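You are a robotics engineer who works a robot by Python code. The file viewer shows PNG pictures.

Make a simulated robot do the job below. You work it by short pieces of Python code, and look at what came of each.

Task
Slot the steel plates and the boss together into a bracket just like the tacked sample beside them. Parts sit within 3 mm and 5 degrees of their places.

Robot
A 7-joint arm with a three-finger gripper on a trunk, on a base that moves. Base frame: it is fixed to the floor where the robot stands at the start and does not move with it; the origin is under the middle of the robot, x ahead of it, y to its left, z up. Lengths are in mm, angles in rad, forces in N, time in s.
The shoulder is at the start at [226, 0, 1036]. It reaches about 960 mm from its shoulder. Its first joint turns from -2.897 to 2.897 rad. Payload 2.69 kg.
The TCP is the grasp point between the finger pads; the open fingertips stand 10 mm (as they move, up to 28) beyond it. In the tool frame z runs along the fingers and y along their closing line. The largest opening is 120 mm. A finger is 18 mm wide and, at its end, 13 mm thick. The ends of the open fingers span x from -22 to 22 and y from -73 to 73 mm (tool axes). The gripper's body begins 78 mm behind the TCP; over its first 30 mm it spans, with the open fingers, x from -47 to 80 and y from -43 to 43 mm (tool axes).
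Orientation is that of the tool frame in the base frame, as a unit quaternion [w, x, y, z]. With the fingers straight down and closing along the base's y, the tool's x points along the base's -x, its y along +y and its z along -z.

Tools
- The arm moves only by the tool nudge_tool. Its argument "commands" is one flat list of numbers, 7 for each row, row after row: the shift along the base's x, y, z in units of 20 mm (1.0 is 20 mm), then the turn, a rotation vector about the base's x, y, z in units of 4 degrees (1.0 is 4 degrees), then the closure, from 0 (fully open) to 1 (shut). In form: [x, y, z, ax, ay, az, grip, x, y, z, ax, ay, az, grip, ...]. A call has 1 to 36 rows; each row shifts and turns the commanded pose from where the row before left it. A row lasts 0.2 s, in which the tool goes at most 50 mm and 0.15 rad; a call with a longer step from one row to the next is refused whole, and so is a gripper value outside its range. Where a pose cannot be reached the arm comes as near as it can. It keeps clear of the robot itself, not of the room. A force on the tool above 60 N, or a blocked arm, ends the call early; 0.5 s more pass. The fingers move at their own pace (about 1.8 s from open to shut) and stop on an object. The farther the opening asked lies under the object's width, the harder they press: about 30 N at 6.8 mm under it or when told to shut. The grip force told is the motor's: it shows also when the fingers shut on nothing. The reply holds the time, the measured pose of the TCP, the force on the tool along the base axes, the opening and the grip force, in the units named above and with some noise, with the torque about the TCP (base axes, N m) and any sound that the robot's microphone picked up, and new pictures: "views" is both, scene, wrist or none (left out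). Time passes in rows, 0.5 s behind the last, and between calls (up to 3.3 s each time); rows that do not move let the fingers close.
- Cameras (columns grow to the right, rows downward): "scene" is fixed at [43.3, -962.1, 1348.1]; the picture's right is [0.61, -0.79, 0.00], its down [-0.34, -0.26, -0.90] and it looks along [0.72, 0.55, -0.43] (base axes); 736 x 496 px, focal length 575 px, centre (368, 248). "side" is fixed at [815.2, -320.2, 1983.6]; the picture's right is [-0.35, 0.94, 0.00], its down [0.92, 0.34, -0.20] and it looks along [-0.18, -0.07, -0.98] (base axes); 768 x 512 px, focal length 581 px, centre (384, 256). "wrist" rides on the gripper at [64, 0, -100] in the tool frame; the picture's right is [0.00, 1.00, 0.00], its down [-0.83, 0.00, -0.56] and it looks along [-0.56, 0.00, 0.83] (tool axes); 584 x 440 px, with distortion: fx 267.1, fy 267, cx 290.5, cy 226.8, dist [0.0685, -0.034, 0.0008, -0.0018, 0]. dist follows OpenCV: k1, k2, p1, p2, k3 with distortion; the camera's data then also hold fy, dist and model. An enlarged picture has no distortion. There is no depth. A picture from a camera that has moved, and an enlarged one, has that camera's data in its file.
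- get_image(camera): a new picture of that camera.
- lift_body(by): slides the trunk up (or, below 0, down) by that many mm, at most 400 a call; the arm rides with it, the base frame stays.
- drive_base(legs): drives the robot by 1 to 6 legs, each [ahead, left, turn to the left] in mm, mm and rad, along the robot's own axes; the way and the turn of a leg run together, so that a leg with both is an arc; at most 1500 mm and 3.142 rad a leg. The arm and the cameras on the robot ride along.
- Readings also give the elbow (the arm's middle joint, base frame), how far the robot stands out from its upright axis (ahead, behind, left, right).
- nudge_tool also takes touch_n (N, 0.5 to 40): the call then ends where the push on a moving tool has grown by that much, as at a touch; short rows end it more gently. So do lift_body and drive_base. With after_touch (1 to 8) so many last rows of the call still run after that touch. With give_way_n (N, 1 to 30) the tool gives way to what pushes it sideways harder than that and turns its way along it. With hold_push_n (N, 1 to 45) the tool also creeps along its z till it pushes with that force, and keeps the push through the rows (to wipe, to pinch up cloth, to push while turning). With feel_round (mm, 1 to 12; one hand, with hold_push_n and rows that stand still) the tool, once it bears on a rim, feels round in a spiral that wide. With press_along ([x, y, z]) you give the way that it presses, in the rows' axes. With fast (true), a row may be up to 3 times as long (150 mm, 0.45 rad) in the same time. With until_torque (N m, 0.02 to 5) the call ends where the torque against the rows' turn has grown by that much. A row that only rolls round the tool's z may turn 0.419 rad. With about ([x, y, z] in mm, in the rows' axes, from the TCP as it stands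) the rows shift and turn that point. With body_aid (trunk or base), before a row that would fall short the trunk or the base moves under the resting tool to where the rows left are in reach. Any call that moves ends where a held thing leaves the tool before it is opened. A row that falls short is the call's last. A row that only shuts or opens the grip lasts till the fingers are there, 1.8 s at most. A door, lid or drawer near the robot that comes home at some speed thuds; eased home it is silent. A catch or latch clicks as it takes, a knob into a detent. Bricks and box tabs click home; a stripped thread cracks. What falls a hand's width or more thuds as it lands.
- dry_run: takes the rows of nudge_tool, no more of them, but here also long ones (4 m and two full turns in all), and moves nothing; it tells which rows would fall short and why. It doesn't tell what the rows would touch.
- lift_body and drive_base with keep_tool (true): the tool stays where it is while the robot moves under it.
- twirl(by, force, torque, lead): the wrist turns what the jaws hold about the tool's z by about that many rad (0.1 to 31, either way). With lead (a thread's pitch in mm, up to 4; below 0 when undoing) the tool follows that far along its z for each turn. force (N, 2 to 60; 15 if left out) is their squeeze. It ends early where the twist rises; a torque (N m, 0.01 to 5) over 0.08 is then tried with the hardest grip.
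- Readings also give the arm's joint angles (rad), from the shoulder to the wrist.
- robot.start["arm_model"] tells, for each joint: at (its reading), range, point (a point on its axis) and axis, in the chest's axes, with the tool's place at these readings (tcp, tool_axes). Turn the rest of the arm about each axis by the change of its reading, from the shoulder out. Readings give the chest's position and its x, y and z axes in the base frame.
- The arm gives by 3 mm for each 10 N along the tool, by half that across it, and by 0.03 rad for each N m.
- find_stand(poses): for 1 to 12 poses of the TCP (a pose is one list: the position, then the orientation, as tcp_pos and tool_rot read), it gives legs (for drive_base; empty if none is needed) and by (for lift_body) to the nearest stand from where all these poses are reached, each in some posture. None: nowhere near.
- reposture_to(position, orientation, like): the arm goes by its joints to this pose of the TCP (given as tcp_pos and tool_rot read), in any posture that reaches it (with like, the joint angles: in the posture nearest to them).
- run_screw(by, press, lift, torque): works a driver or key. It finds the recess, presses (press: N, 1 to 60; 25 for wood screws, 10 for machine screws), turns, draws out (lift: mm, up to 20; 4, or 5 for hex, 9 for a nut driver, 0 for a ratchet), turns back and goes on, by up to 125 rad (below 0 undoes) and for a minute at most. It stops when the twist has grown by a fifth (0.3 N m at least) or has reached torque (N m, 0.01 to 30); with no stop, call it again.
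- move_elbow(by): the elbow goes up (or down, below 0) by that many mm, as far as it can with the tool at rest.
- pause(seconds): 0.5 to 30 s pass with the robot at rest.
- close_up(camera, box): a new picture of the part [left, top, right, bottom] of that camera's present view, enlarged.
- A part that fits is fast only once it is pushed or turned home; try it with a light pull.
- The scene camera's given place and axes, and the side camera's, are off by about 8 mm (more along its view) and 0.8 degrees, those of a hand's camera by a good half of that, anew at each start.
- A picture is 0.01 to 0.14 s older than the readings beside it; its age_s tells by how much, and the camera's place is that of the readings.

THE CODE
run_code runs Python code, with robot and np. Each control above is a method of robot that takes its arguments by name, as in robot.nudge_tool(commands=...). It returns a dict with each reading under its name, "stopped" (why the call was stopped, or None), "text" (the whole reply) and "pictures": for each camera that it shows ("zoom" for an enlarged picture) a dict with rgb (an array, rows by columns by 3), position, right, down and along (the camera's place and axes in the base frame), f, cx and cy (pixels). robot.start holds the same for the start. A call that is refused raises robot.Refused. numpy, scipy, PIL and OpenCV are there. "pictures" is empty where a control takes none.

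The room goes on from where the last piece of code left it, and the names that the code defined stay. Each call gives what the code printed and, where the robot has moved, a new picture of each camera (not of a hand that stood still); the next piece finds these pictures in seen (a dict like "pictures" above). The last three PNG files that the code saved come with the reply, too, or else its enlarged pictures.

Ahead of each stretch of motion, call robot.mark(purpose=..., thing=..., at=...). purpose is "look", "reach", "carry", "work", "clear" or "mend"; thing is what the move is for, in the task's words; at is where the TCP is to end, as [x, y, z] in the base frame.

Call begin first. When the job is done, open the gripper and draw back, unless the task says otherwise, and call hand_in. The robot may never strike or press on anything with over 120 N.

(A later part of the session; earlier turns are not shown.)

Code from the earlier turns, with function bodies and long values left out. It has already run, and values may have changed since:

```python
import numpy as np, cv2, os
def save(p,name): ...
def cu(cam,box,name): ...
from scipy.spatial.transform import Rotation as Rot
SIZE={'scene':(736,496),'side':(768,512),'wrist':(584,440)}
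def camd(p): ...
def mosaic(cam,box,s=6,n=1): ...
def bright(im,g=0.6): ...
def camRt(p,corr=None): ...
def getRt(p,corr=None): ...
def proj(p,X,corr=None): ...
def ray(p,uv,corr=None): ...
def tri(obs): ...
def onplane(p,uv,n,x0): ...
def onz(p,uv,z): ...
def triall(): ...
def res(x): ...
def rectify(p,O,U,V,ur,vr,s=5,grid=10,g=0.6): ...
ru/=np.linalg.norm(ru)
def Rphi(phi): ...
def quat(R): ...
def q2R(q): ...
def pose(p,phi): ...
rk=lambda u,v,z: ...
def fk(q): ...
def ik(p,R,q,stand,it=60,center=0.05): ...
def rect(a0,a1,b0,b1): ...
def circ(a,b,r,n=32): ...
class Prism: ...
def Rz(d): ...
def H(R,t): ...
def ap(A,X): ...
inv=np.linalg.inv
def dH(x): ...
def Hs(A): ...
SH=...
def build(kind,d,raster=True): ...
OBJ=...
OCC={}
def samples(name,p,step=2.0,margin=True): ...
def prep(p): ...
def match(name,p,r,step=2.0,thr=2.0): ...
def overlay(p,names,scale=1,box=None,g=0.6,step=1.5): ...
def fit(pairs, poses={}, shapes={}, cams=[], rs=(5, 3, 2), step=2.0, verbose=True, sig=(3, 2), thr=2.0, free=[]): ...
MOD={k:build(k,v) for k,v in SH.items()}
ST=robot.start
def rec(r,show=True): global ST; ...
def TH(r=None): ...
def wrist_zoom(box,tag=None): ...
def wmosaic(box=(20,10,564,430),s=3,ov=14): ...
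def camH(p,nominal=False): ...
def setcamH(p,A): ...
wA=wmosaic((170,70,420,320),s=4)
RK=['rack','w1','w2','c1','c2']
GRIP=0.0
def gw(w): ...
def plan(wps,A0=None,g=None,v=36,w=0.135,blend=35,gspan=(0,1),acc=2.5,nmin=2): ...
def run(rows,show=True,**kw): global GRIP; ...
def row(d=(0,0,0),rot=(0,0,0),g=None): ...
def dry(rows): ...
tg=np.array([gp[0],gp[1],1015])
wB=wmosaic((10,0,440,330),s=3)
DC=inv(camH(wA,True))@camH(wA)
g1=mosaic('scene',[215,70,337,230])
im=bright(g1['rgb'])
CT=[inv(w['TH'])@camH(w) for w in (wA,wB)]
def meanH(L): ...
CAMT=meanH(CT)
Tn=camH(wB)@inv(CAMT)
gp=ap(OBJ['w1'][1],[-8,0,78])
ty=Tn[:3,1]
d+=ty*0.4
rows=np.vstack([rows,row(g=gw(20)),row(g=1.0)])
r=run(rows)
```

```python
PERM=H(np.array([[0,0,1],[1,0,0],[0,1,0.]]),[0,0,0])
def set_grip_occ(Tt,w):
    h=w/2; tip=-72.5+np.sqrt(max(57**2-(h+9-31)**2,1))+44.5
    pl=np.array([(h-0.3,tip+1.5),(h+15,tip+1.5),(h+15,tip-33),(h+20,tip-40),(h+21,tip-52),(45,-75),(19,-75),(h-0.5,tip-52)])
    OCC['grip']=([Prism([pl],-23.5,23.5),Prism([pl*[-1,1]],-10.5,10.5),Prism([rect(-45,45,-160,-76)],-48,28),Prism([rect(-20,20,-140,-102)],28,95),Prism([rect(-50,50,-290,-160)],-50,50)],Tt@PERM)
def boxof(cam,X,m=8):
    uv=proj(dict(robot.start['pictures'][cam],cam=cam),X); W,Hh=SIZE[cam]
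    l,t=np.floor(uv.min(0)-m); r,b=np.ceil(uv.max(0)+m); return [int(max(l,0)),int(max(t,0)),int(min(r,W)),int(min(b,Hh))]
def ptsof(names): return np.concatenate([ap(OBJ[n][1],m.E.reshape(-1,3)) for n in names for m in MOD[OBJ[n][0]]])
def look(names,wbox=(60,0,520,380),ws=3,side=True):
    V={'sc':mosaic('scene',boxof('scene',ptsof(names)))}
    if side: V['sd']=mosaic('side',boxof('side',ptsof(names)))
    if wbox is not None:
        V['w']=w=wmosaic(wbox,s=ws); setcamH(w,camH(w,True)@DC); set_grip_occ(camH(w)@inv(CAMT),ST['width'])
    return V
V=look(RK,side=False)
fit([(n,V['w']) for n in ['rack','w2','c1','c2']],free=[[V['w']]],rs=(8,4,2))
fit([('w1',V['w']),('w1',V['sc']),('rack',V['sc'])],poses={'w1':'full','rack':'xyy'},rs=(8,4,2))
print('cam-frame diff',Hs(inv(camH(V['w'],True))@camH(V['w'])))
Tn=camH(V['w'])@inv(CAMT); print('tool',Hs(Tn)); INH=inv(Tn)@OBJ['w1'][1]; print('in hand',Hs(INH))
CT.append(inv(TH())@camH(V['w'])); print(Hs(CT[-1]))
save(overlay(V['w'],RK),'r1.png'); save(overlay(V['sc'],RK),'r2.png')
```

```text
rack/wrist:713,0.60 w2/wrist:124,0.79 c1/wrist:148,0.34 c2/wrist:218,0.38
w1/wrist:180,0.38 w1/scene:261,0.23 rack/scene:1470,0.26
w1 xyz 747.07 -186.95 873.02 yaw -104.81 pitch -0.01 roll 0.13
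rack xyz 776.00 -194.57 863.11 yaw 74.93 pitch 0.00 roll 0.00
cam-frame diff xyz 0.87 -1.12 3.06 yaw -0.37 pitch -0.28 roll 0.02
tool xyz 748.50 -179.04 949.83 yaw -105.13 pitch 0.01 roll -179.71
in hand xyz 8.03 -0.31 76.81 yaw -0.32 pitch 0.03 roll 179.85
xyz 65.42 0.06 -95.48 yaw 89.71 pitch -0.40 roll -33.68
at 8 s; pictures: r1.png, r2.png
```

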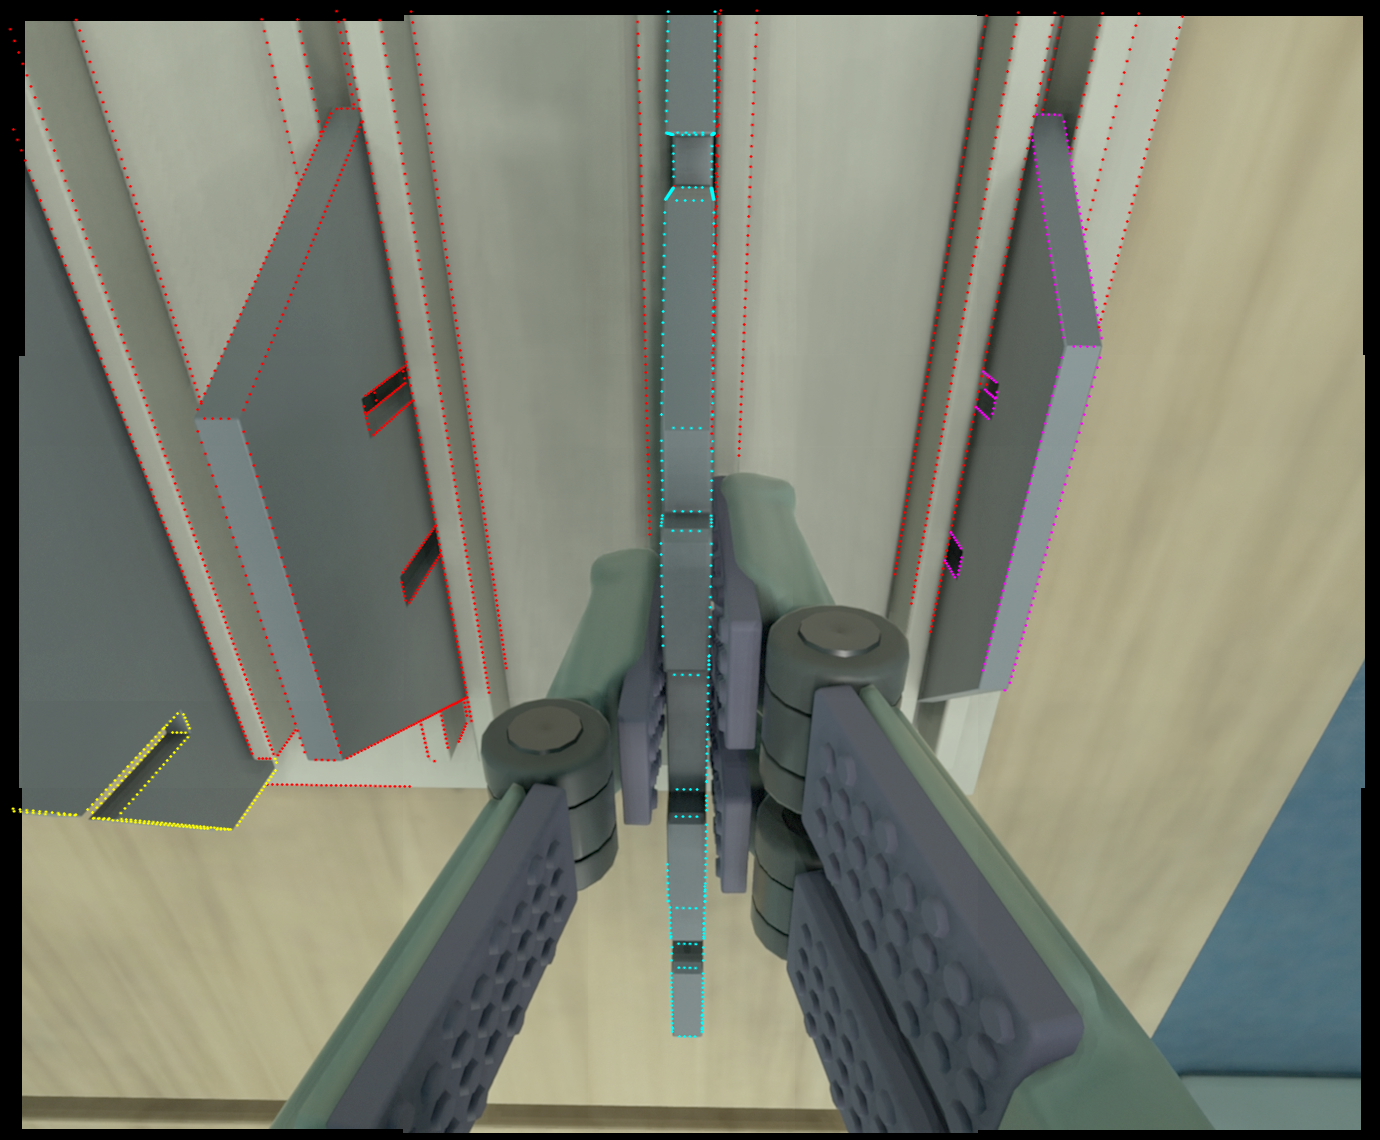

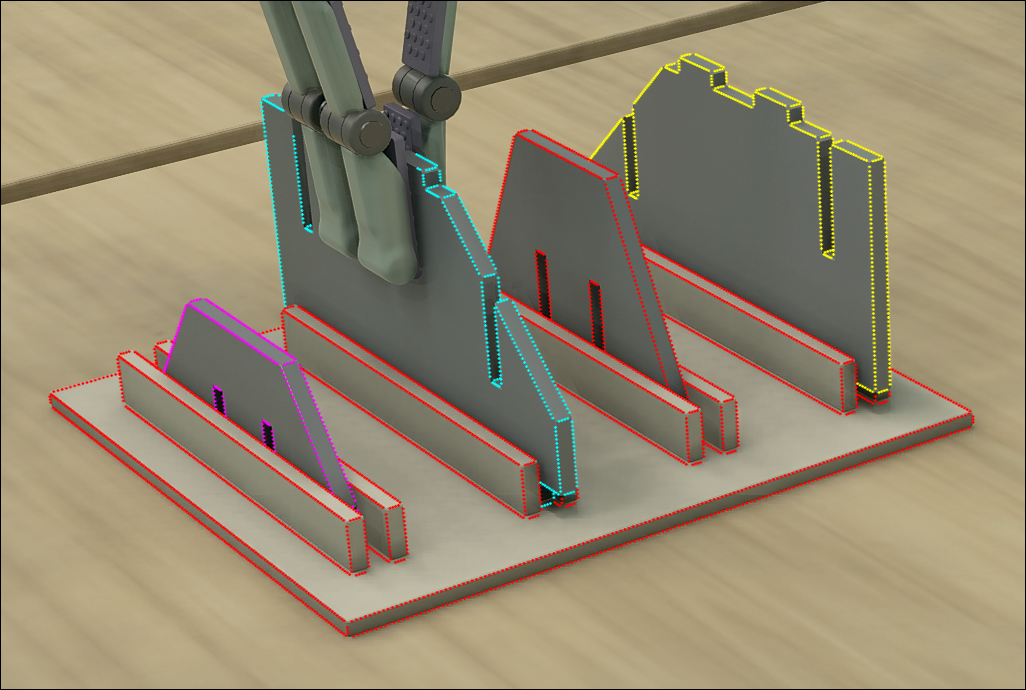

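```python
def Tr(x,y,z): return H(np.eye(3),[x,y,z])
CAMT=meanH(CT); Tn=camH(V['w'])@inv(CAMT); INH=inv(Tn)@OBJ['w1'][1]
def goal(Tt,Tn):
    # the reading-frame pose that brings the seen tool pose Tn to Tt
    A=TH(); return A[:3,3]+Tt[:3,3]-Tn[:3,3],Tt[:3,:3]@Tn[:3,:3].T@A[:3,:3]
Tt=OBJ['base'][1]@Tr(0,17,20)@inv(INH); p,R=goal(Tt,Tn); p0=TH()[:3,3]; print(Hs(Tt))
rows=plan([(p0+[0,0,65],None),(p0+[0,0,65]-ru*130,None),(p+[0,0,45],R),(p,R)],blend=[28,60,35],v=36); dry(rows)
robot.mark(purpose='carry',thing='first long steel plate',at=[float(x) for x in (p-[0,0,20])])
r=run(rows)
```

```text
xyz 604.13 -579.38 964.85 yaw -89.22 pitch 0.07 roll -179.81
17 rows: every row is in reach
t 11.8 xyz 600.70 -580.40 965.40 yaw -89.03 pitch 0.24 roll -179.92 | F [0.6, -0.1, -5.9] M [0.01, -0.02, 0.01] w 6.0 gf 30.1 stopped None
at 12 s; pictures: scene, wrist, side
```

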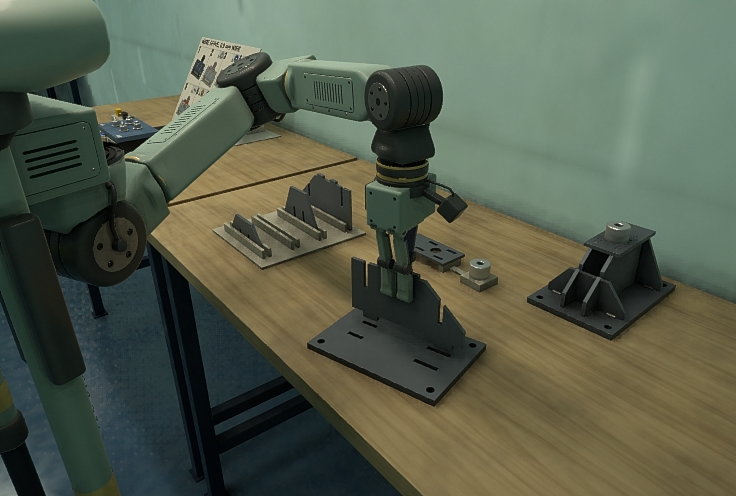

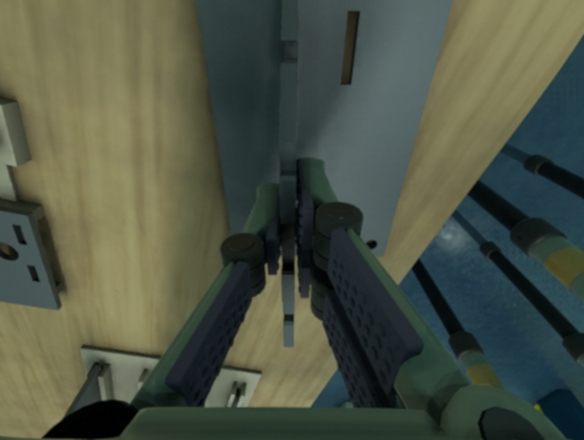

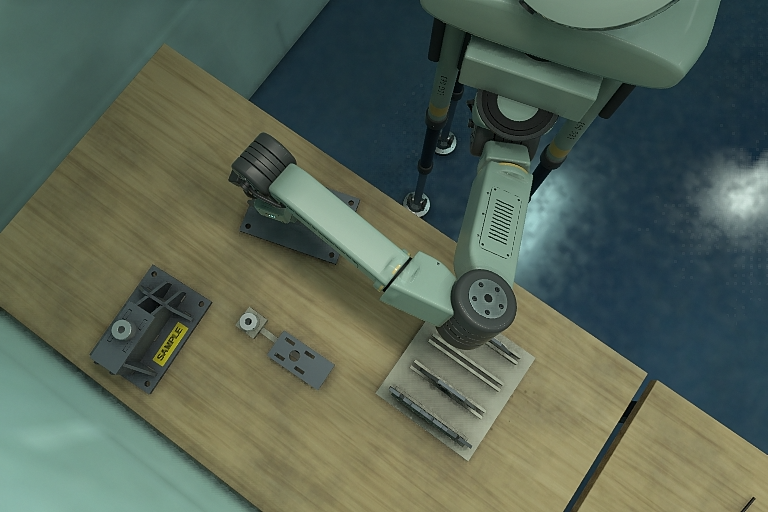

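```python
OBJ['w1'][1]=TH()@INH
V=look(['base','w1'],wbox=(0,0,584,440),ws=3,side=False); w=V['w']
OBJ['w1'][1]=camH(w)@inv(CAMT)@INH
fit([('base',V['sc'])],poses={'base':'xyy'},rs=(3,2))
fit([(n,w) for n in ['base','top','rack','c1','c2']],free=[[w]],rs=(10,5,3,2))
print('cam-frame diff',Hs(inv(camH(w,True))@camH(w)))
Tn=camH(w)@inv(CAMT); print('tool',Hs(Tn)); set_grip_occ(Tn,6)
OBJ['w1'][1]=Tn@INH; print('pred rel',Hs(inv(OBJ['base'][1])@OBJ['w1'][1]))
fit([('w1',w),('w1',V['sc'])],poses={'w1':'full'},rs=(8,4,2),thr=1.2)
print('rel',Hs(inv(OBJ['base'][1])@OBJ['w1'][1])); print('in hand',Hs(inv(Tn)@OBJ['w1'][1]))
save(overlay(w,['base','w1','top','rack','c1','c2'],0.75),'r1.png'); save(overlay(V['sc'],['base','w1']),'r2.png'); save(bright(V['sc']['rgb'],0.5),'r3.png')
```

```text
base/scene:682,0.20
base xyz 587.91 -587.80 867.84 yaw -88.97 pitch 0.00 roll 0.00
base/wrist:74,0.51 top/wrist:281,0.38 rack/wrist:36,0.20
cam-frame diff xyz 0.80 -0.61 -2.02 yaw 0.02 pitch -0.31 roll 0.24
tool xyz 601.29 -582.99 970.16 yaw -89.36 pitch -0.10 roll 179.74
pred rel xyz 3.76 13.46 25.33 yaw -0.13 pitch -0.16 roll -0.45
w1/wrist:364,0.34 w1/scene:253,0.62
w1 xyz 600.87 -591.65 892.07 yaw -88.95 pitch -0.69 roll -1.11
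rel xyz 4.08 12.89 24.23 yaw 0.02 pitch -0.69 roll -1.11
in hand xyz 8.52 0.17 78.10 yaw -0.41 pitch 0.59 roll 179.14
at 12 s; pictures: r1.png, r2.png, r3.png
```

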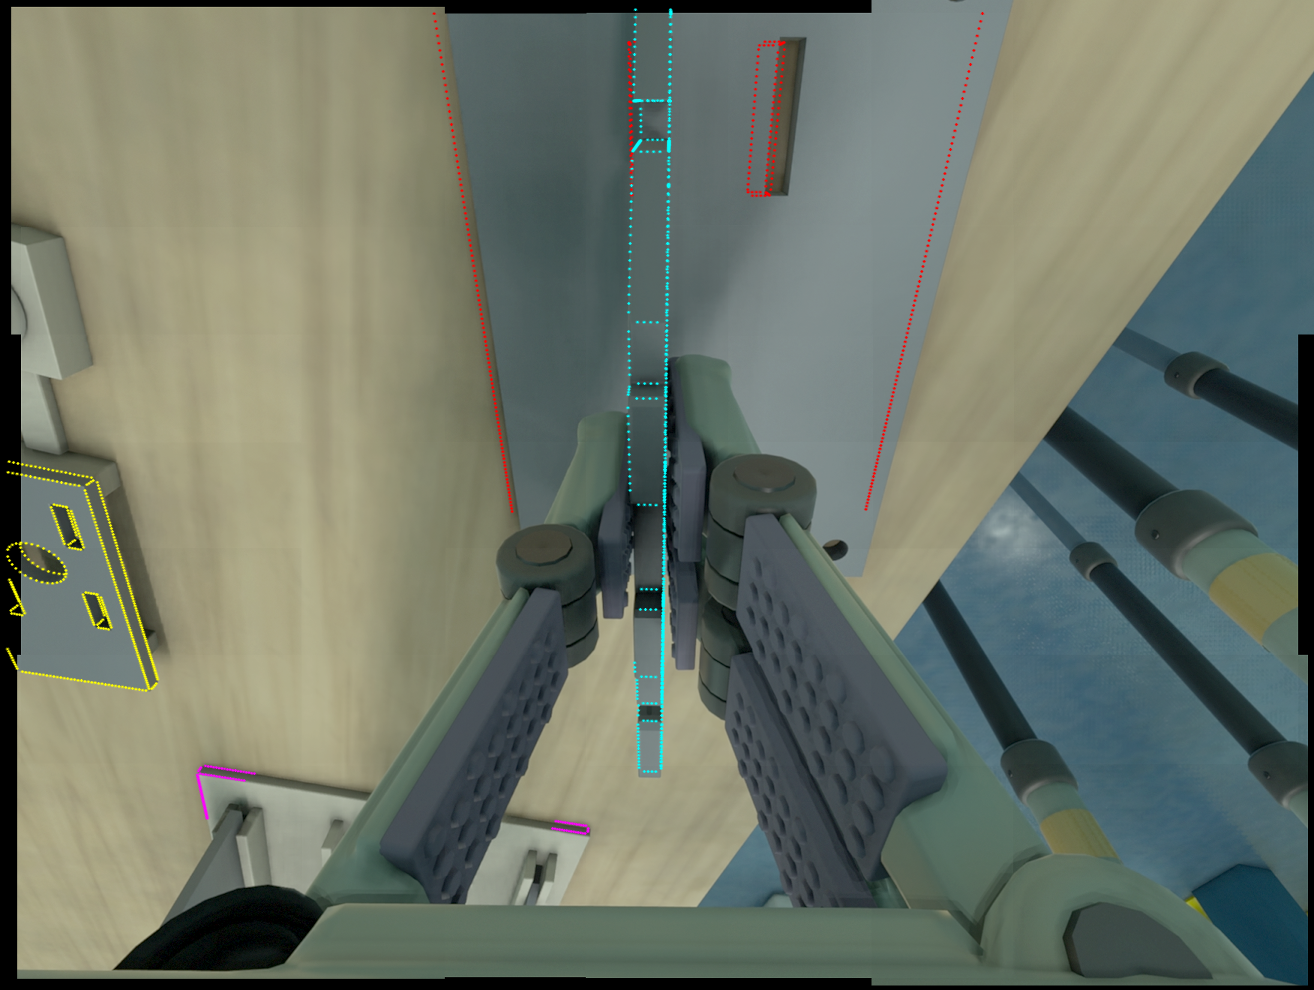

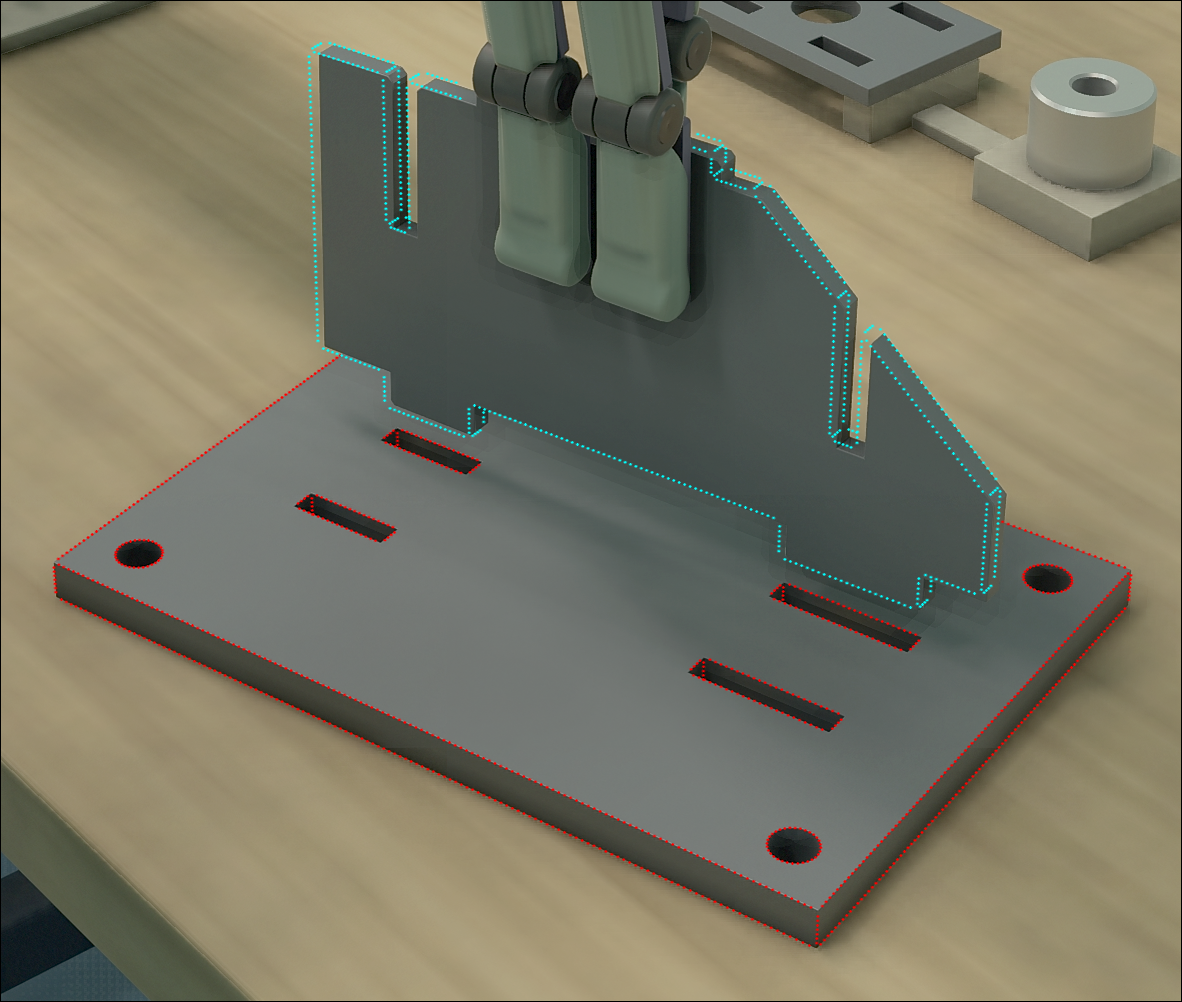

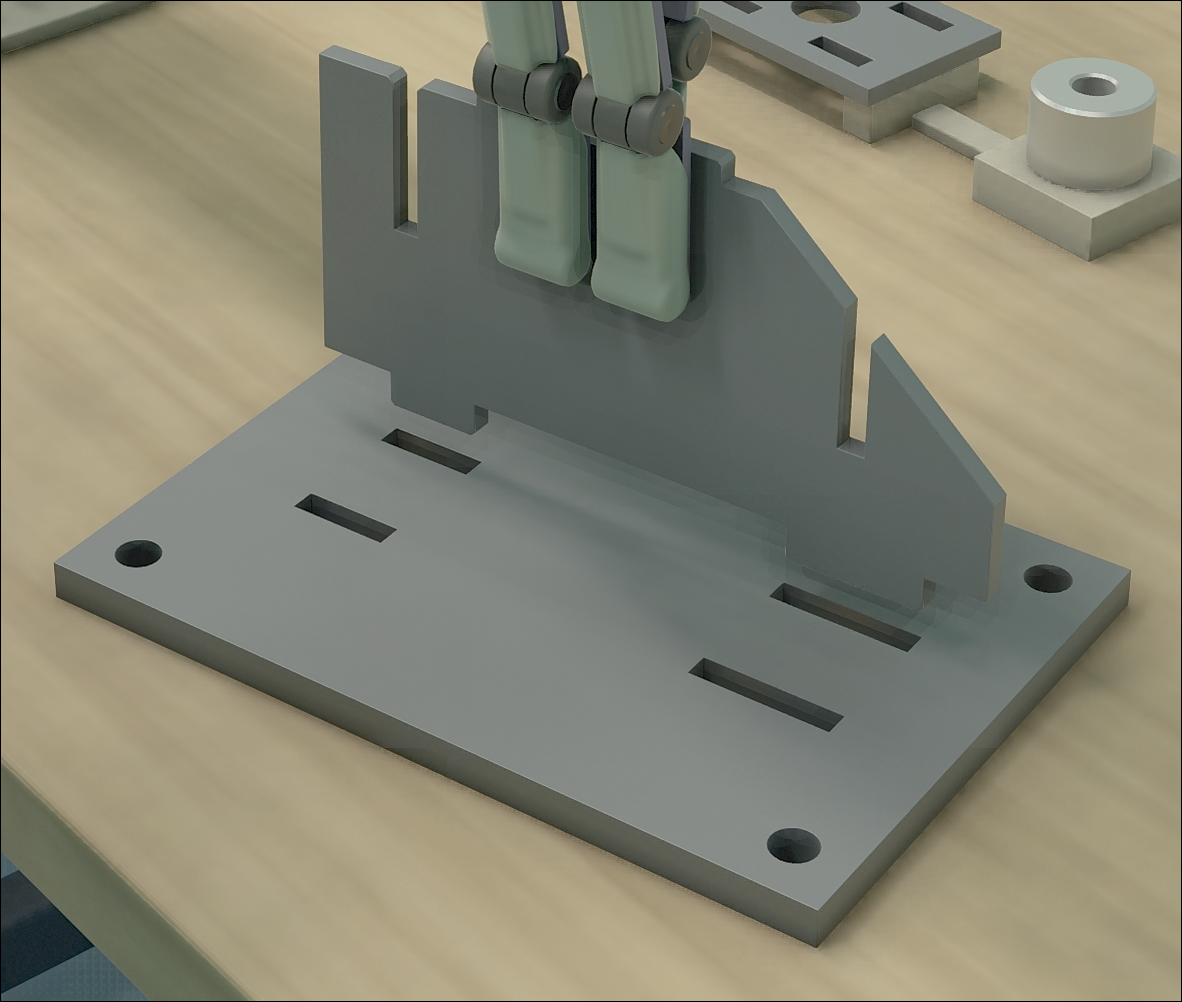

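```python
print(Hs(camH(w,True)),'|',Hs(TH()@CAMT)); print(ST['text'])
A=camH(w,True)@DC; A[:3,3]+=[6,0,0]; setcamH(w,A); set_grip_occ(A@inv(CAMT),6); OBJ['w1'][1]=A@inv(CAMT)@INH
fit([(n,w) for n in ['base','top','rack','c1','c2']],free=[[w]],rs=(20,12,6,3,2))
print('cam-frame diff',Hs(inv(camH(w,True))@camH(w)))
Tn=camH(w)@inv(CAMT); print('tool',Hs(Tn)); set_grip_occ(Tn,6)
OBJ['w1'][1]=Tn@INH; print('pred rel',Hs(inv(OBJ['base'][1])@OBJ['w1'][1]))
fit([('w1',w),('w1',V['sc'])],poses={'w1':'full'},rs=(8,4,2),thr=1.2)
print('rel',Hs(inv(OBJ['base'][1])@OBJ['w1'][1])); print('in hand',Hs(inv(Tn)@OBJ['w1'][1]))
save(overlay(w,['base','w1','top','rack','c1','c2'],0.75),'r1.png'); save(overlay(V['sc'],['base','w1']),'r2.png')
```

```text
xyz 602.90 -646.50 1064.70 yaw -178.76 pitch -0.03 roll 146.10 | xyz 601.37 -646.13 1060.89 yaw -178.62 pitch 0.55 roll 146.00
time: 11.8
tcp_pos: [600.7, -580.4, 965.4]
tool_rot: [-0.002, 0.713, -0.701, -0.001]
contact_force: [0.6, -0.1, -5.9]
moment: [0.01, -0.02, 0.01]
width: 6.0
grip_force: 30.1
joint angles: [-0.206, 1.894, 1.3, 2.051, 1.159, 1.653, -0.354]
elbow: [687.7, -233.1, 1159.7]
joints allow a turn about the tool's z of: [3.491, -2.793]
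trunk travel left (down, up): [-613.0, 0.0]
robot x, y, heading: [119.5, -264.2, -0.005]
stands out: [637.0, 306.0, 306.0, 400.0]
chest position: [251.1, -268.1, 1035.0]
chest axes: [[1.0, -0.0029, -0.0003], [0.0029, 1.0, 0.0001], [0.0003, -0.0001, 1.0]]
base/wrist:263,0.12 top/wrist:279,0.46 rack/wrist:129,0.19
cam-frame diff xyz -2.64 -3.83 1.77 yaw -0.45 pitch -0.32 roll -0.14
tool xyz 604.74 -582.83 965.65 yaw -88.97 pitch 0.29 roll -179.98
pred rel xyz 3.14 17.33 20.77 yaw 0.26 pitch 0.22 roll -0.17
w1/wrist:233,0.31 w1/scene:441,0.24
w1 xyz 604.94 -590.67 888.58 yaw -88.62 pitch 0.25 roll -0.65
rel xyz 3.17 16.98 20.74 yaw 0.36 pitch 0.25 roll -0.65
in hand xyz 8.22 -0.03 77.03 yaw -0.36 pitch 0.04 roll 179.33
at 12 s; pictures: r1.png, r2.png
```

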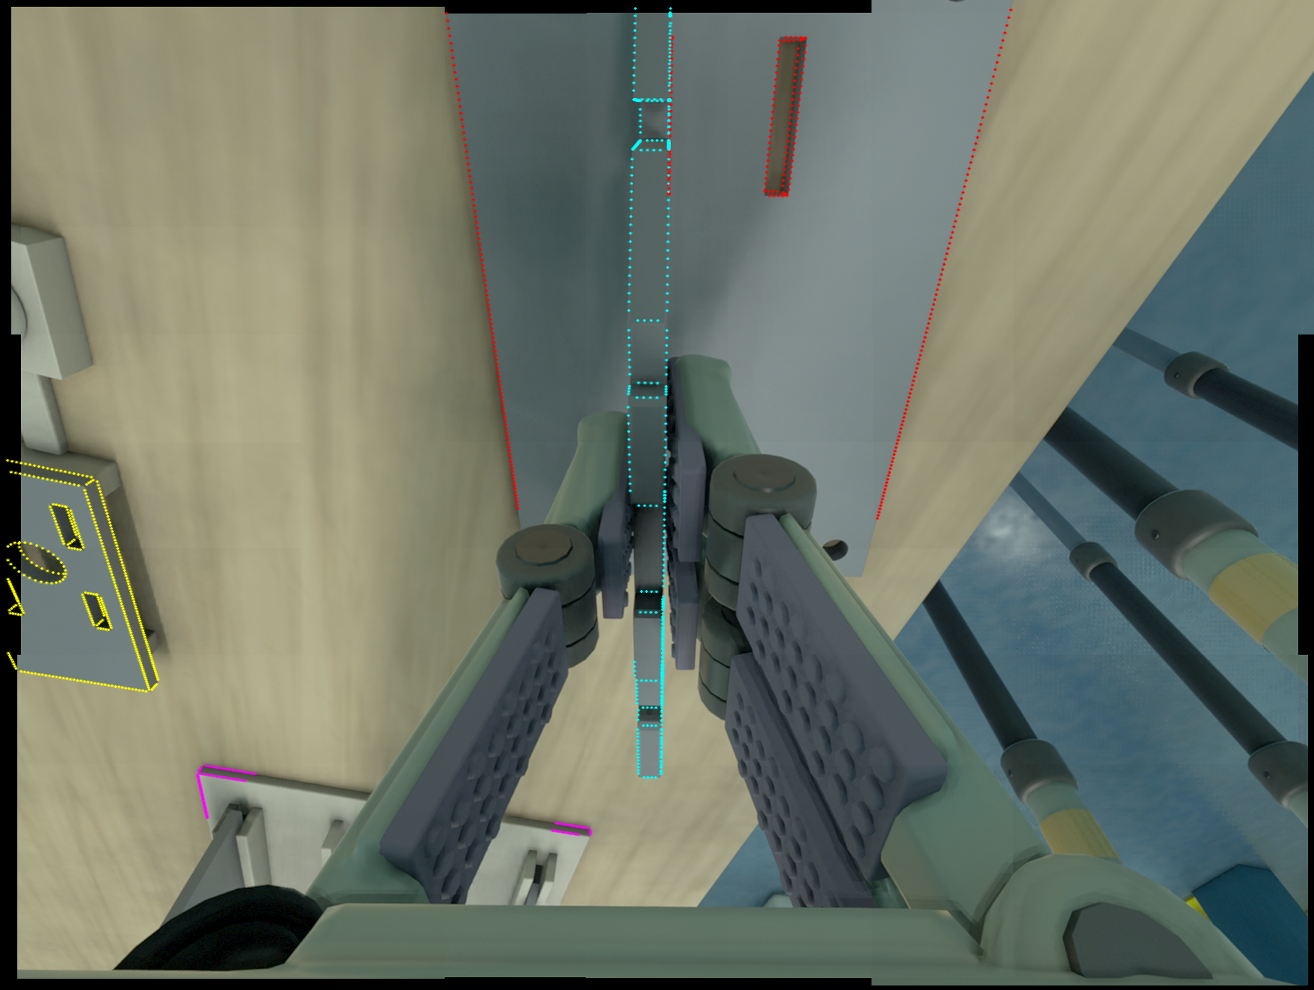

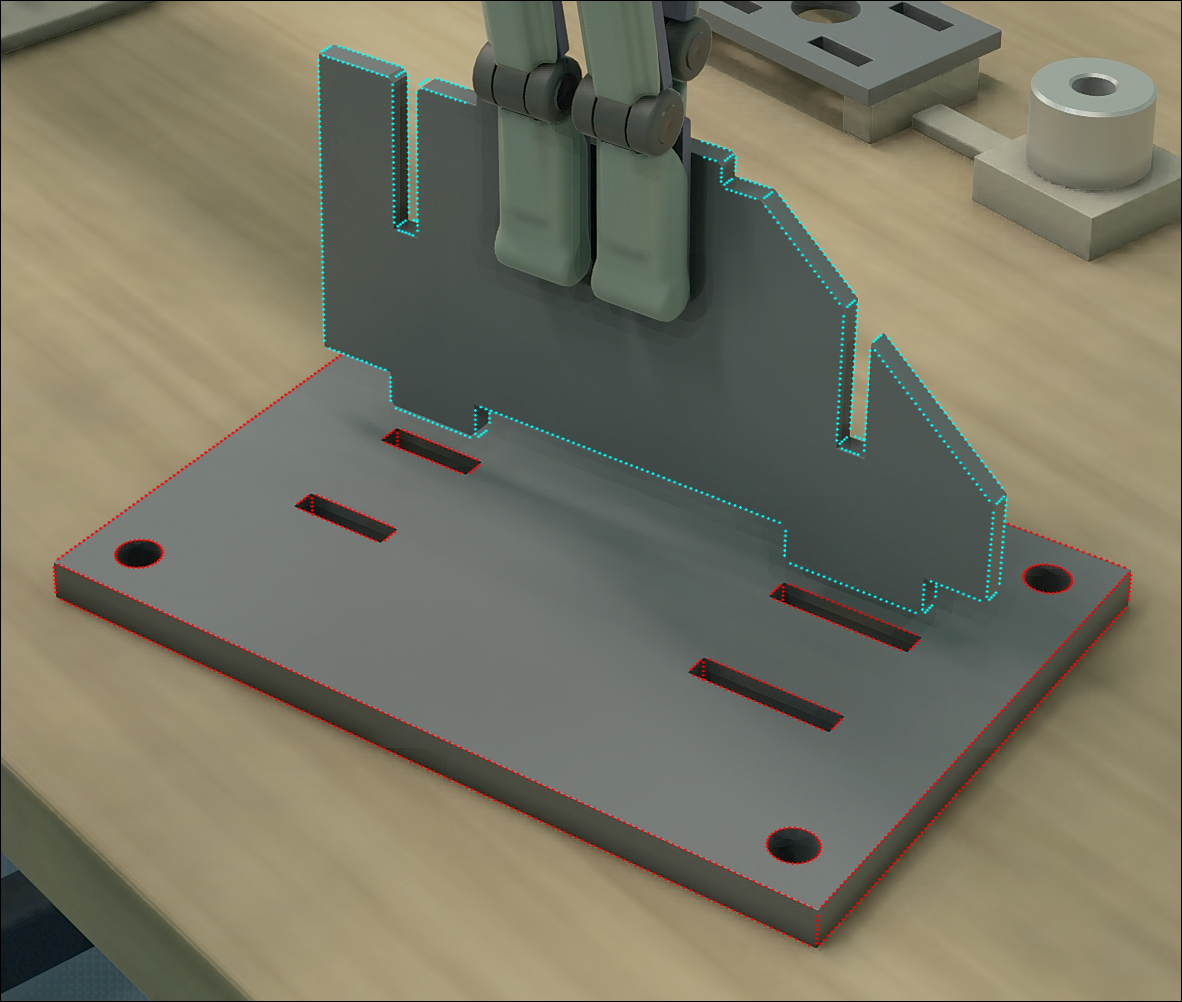

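```python
sc=mosaic('scene',boxof('scene',ptsof(['base','w1'])),n=3)
w6=wmosaic((240,0,340,370),s=6); w6['Rt']=w['Rt']
fit([('w1',w6),('w1',sc)],poses={'w1':'full'},shapes={'web':['a0','a1','b0','b1','tb']},rs=(4,3,2),thr=1.0,step=1.5)
print('rel',Hs(inv(OBJ['base'][1])@OBJ['w1'][1])); print('in hand',Hs(inv(Tn)@OBJ['w1'][1]))
A=OBJ['w1'][1]
a=rectify(sc,ap(A,[0,-3,0]),A[:3,0],A[:3,2],(-95,-30),(-15,8),s=16,grid=5,g=0.45); b=rectify(sc,ap(A,[0,-3,0]),A[:3,0],A[:3,2],(30,95),(-15,8),s=16,grid=5,g=0.45)
c=rectify(sc,ap(A,[0,-3,0]),A[:3,0],A[:3,2],(-95,-30),(68,91),s=16,grid=5,g=0.45)
save(np.vstack([a,b,c]),'r1.png')
o=overlay(w6,['w1'],step=4); o=o[:,150:450]; save(np.hstack([o[:740],o[740:1480],o[1480:2220]]),'r2.png')
```

```text
w1/wrist:473,0.34 w1/scene:603,0.28
w1 xyz 604.77 -590.73 888.62 yaw -88.61 pitch 0.24 roll -0.78
web {'a0': 40.39, 'a1': 74.82, 'b0': -69.82, 'b1': -45.36, 'tb': 8.93}
rel xyz 3.22 16.81 20.78 yaw 0.36 pitch 0.24 roll -0.78
in hand xyz 8.28 0.14 76.99 yaw -0.37 pitch 0.05 roll 179.20
at 12 s; pictures: r1.png, r2.png
```

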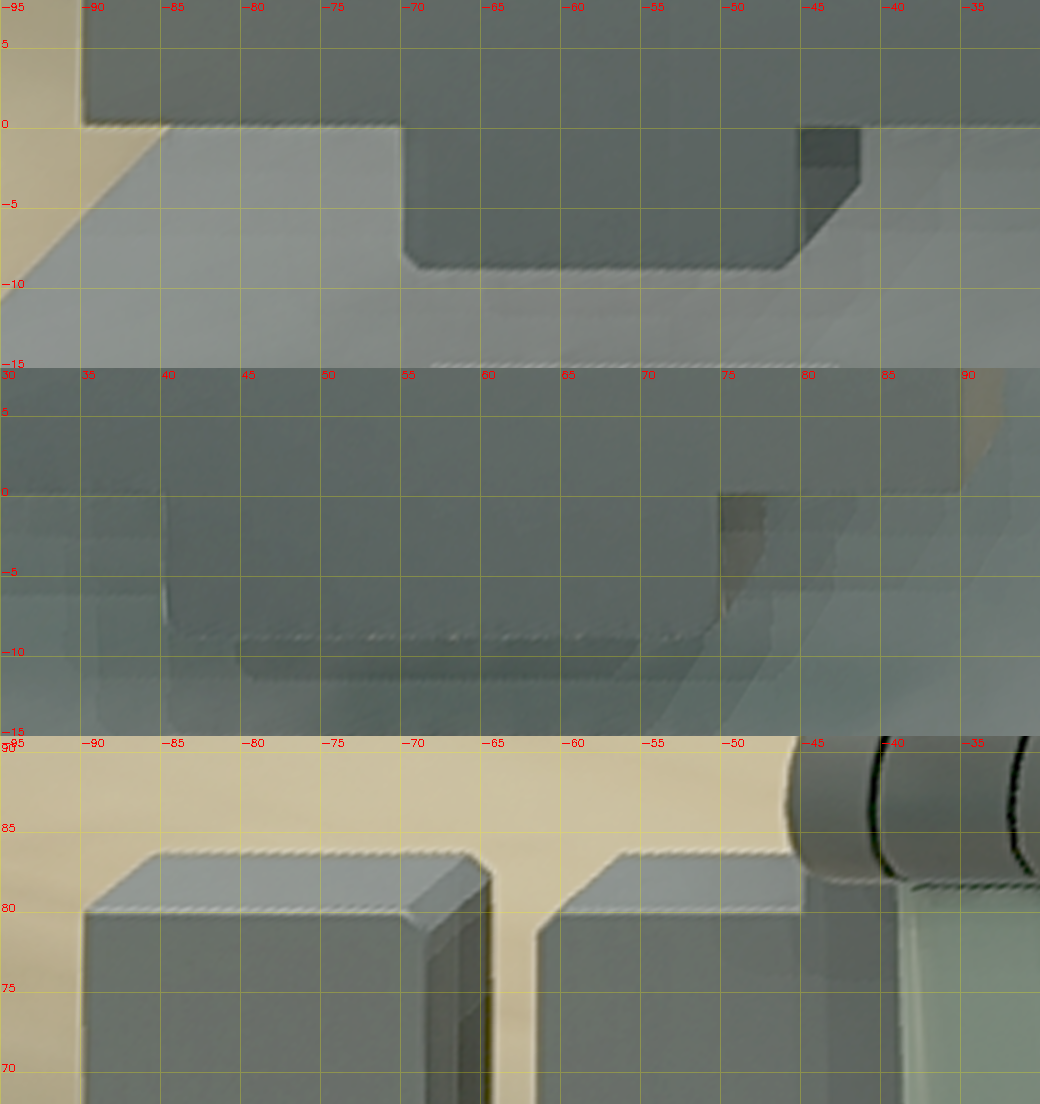

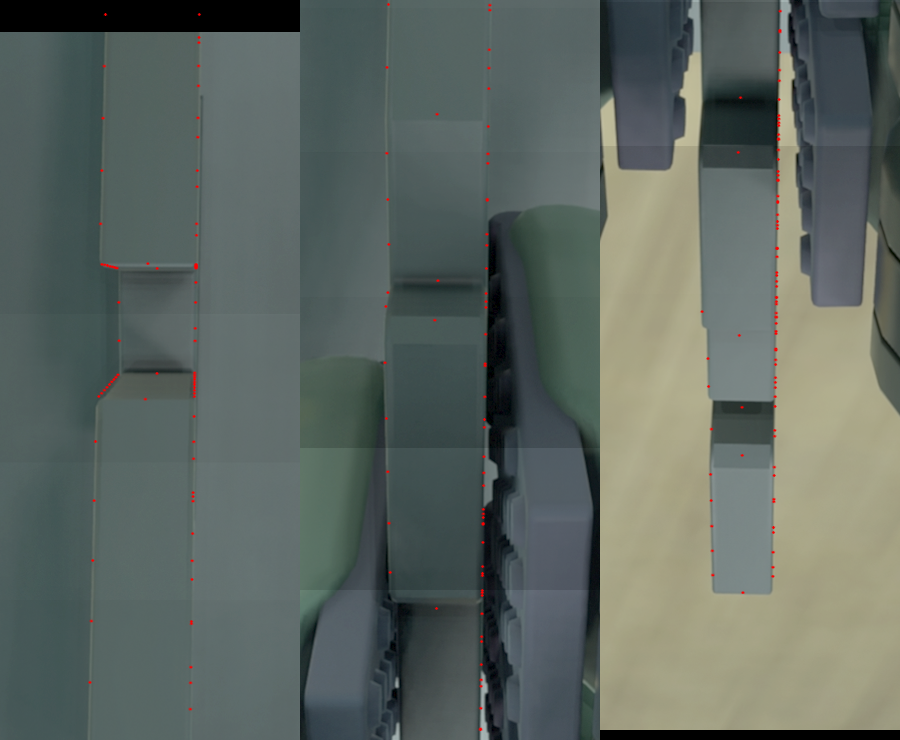

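```python
SH['web'].update(a0=40.1,a1=74.9,b0=-69.9,b1=-45.1,tb=8.95); MOD['web']=build('web',SH['web'])
def delta(cur,tgt,Tn):
    Tt=tgt@inv(cur)@Tn
    return Tt[:3,3]-Tn[:3,3],np.degrees(Rot.from_matrix(Tt[:3,:3]@Tn[:3,:3].T).as_rotvec())
def rows_of(d,rot,n=2,g=None):
    wts=np.sin(np.pi*(np.arange(n)+0.5)/n); wts/=wts.sum()
    return np.array([row(np.array(d)*k,np.array(rot)*k,g) for k in wts])
def measure(name,fixed,others=[],guess=None,rs_cam=(12,6,3,2),rs_obj=(6,3,2),wbox=(0,0,584,440),thr=1.0,dof='full',show=True,refit=('base',)):
    global V,Tn,INH,DC
    V=look(list(fixed)+[name],wbox=wbox,ws=3,side=False); w=V['w']
    if guess is not None: setcamH(w,guess@CAMT)
    Tn=camH(w)@inv(CAMT); set_grip_occ(Tn,ST['width']); OBJ[name][1]=Tn@INH
    for n in refit: fit([(n,V['sc'])],poses={n:'xyy'},rs=(3,2),verbose=False)
    fit([(n,w) for n in list(fixed)+list(others)],free=[[w]],rs=rs_cam)
    Tn=camH(w)@inv(CAMT); set_grip_occ(Tn,ST['width']); OBJ[name][1]=Tn@INH; DC=inv(camH(w,True))@camH(w)
    B=OBJ['base'][1]; print('base',Hs(B)); print('tool',Hs(Tn)); print('pred rel',Hs(inv(B)@OBJ[name][1]))
    fit([(name,w),(name,V['sc'])],poses={name:dof},rs=rs_obj,thr=thr)
    INH=inv(Tn)@OBJ[name][1]; print('REL',Hs(inv(B)@OBJ[name][1])); print('in hand',Hs(INH))
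    if show: save(overlay(w,list(fixed)+[name]+list(others),0.6),'r1.png'); save(overlay(V['sc'],list(fixed)+[name]),'r2.png')
def tabs(name):
    A=inv(OBJ['base'][1])@OBJ[name][1]; print('tab ends',np.round(ap(A,[[-70,0,-9],[-45,0,-9],[40,0,-9],[75,0,-9]]),2).tolist())
INH=inv(Tn)@OBJ['w1'][1]; DC=inv(camH(w,True))@camH(w)
d,rot=delta(OBJ['w1'][1],OBJ['base'][1]@Tr(0,17,11.2),Tn); print(d,rot)
r=run(rows_of(d,rot,3))
measure('w1',['base'],['top','rack']); tabs('w1')
```

```text
[-0.87066069  3.53455266 -9.62011083] [-0.22580555 -0.78761059 -0.36651768]
t 12.8 xyz 602.40 -576.50 955.50 yaw -89.51 pitch -0.17 roll -179.19 | F [0.5, -0.5, -5.3] M [0.02, 0.0, -0.04] w 6.0 gf 30.1 stopped None
base/wrist:257,0.20 top/wrist:251,0.43 rack/wrist:82,0.19
base xyz 587.91 -587.80 867.84 yaw -88.97 pitch 0.00 roll 0.00
tool xyz 604.58 -578.40 956.17 yaw -89.33 pitch -0.07 roll -179.21
pred rel xyz -0.71 17.70 11.35 yaw 0.00 pitch -0.12 roll -0.02
w1/wrist:359,0.31 w1/scene:443,0.28
w1 xyz 605.46 -586.69 879.35 yaw -89.04 pitch -0.20 roll -0.07
REL xyz -0.80 17.56 11.51 yaw -0.06 pitch -0.20 roll -0.07
in hand xyz 8.20 0.27 76.83 yaw -0.30 pitch 0.13 roll 179.15
tab ends [[-70.76, 17.63, 2.26], [-45.76, 17.6, 2.35], [39.24, 17.51, 2.65], [74.23, 17.47, 2.77]]
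at 13 s; pictures: scene, wrist, side, r1.png, r2.png
```

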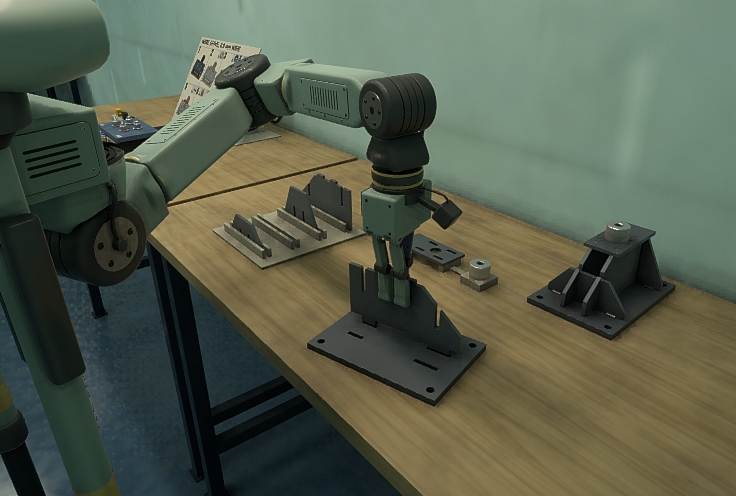

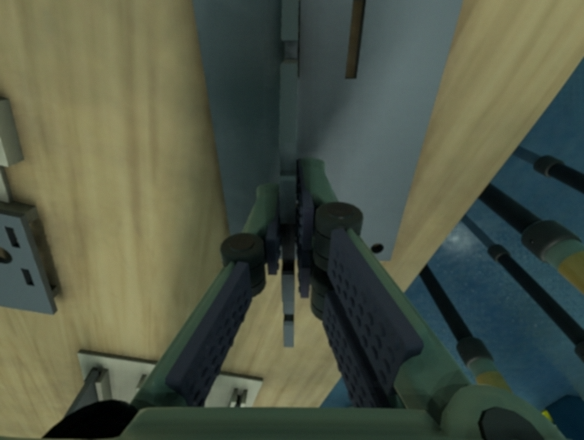

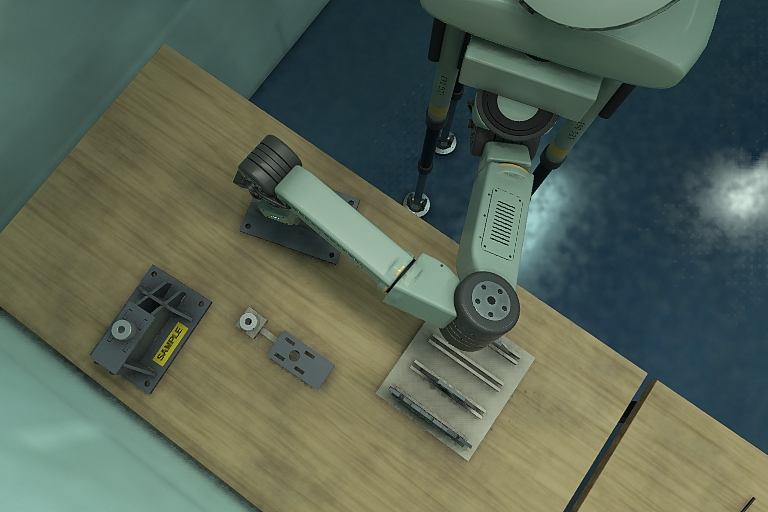

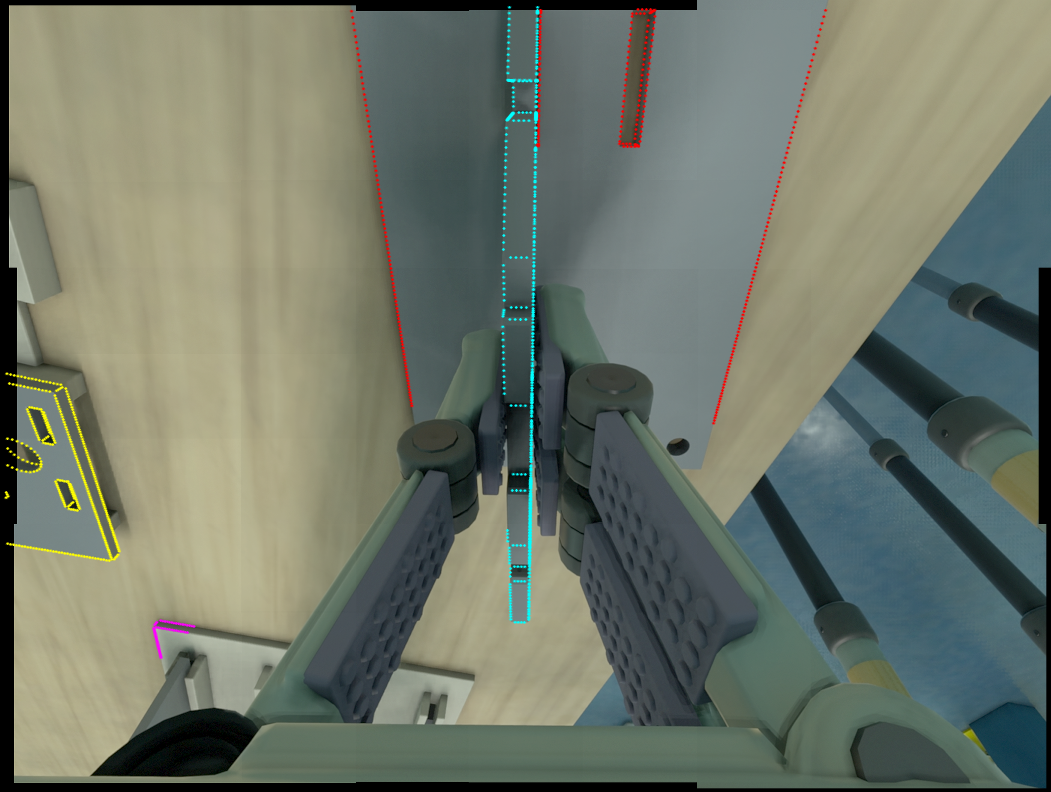

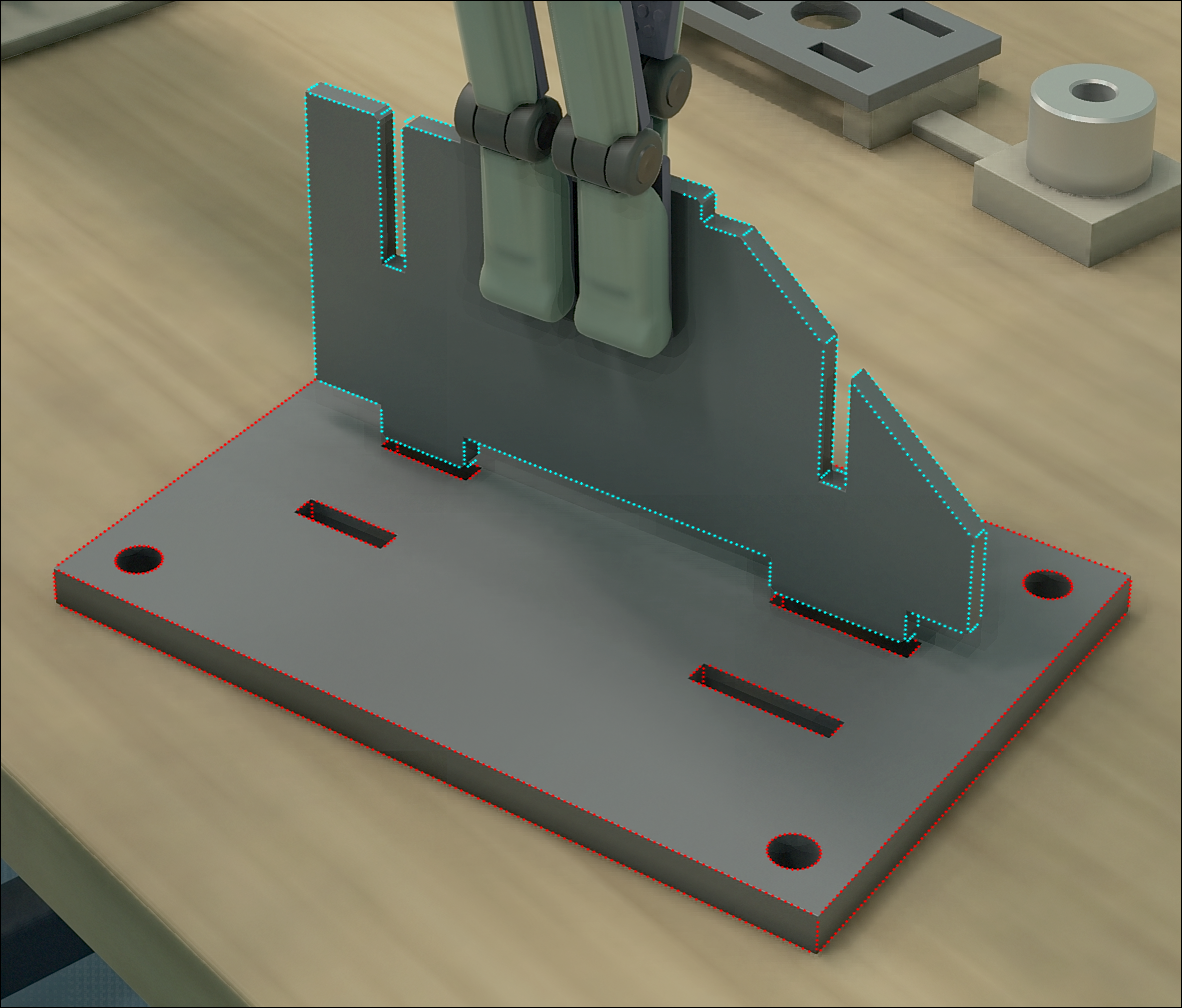

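```python
d,rot=delta(OBJ['w1'][1],OBJ['base'][1]@Tr(0,17,10.7),Tn); print(d,rot)
rows=np.vstack([row(d,rot),row((0,0,-1.2)),row((0,0,-2)),row((0,0,-3)),row((0,0,-3)),row((0,0,-2)),row((0,0,-1.5))])
r=run(rows,touch_n=7); print(r['text'])
measure('w1',['base'],['top','rack']); tabs('w1')
```

```text
[-0.6422481  -1.07975564 -0.77739638] [ 0.20317084 -0.06180326  0.06429848]
t 14.4 xyz 601.70 -578.50 943.70 yaw -89.51 pitch -0.08 roll -179.11 | F [-0.7, -0.7, -1.6] M [0.27, -0.02, 0.01] w 6.0 gf 30.0 stopped None
time: 14.4
tcp_pos: [601.7, -578.5, 943.7]
tool_rot: [-0.005, 0.71, -0.704, 0.006]
contact_force: [-0.7, -0.7, -1.6]
moment: [0.27, -0.02, 0.01]
width: 6.0
grip_force: 30.0
joint angles: [-0.218, 1.874, 1.335, 2.094, 1.204, 1.618, -0.365]
elbow: [693.3, -229.3, 1151.0]
joints allow a turn about the tool's z of: [3.491, -2.618]
trunk travel left (down, up): [-613.0, 0.0]
robot x, y, heading: [119.5, -264.2, -0.005]
stands out: [639.0, 306.0, 306.0, 396.0]
chest position: [250.9, -268.0, 1035.2]
chest axes: [[1.0, -0.0029, 0.0001], [0.0029, 1.0, 0.0], [-0.0001, 0.0, 1.0]]
base/wrist:245,0.09 top/wrist:216,0.53 rack/wrist:32,0.15
base xyz 587.91 -587.80 867.84 yaw -88.97 pitch 0.00 roll 0.00
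tool xyz 604.18 -579.21 944.90 yaw -89.35 pitch 0.07 roll -179.21
pred rel xyz -0.19 17.16 0.21 yaw -0.08 pitch -0.06 roll -0.06
w1/wrist:354,0.31 w1/scene:396,0.27
w1 xyz 605.09 -587.31 868.03 yaw -89.02 pitch -0.02 roll -0.04
REL xyz -0.19 17.19 0.19 yaw -0.05 pitch -0.02 roll -0.04
in hand xyz 8.20 0.24 76.86 yaw -0.33 pitch 0.08 roll 179.17
tab ends [[-70.19, 17.24, -8.84], [-45.19, 17.22, -8.83], [39.81, 17.15, -8.8], [74.81, 17.13, -8.79]]
at 14 s; pictures: scene, wrist, side, r1.png, r2.png
```

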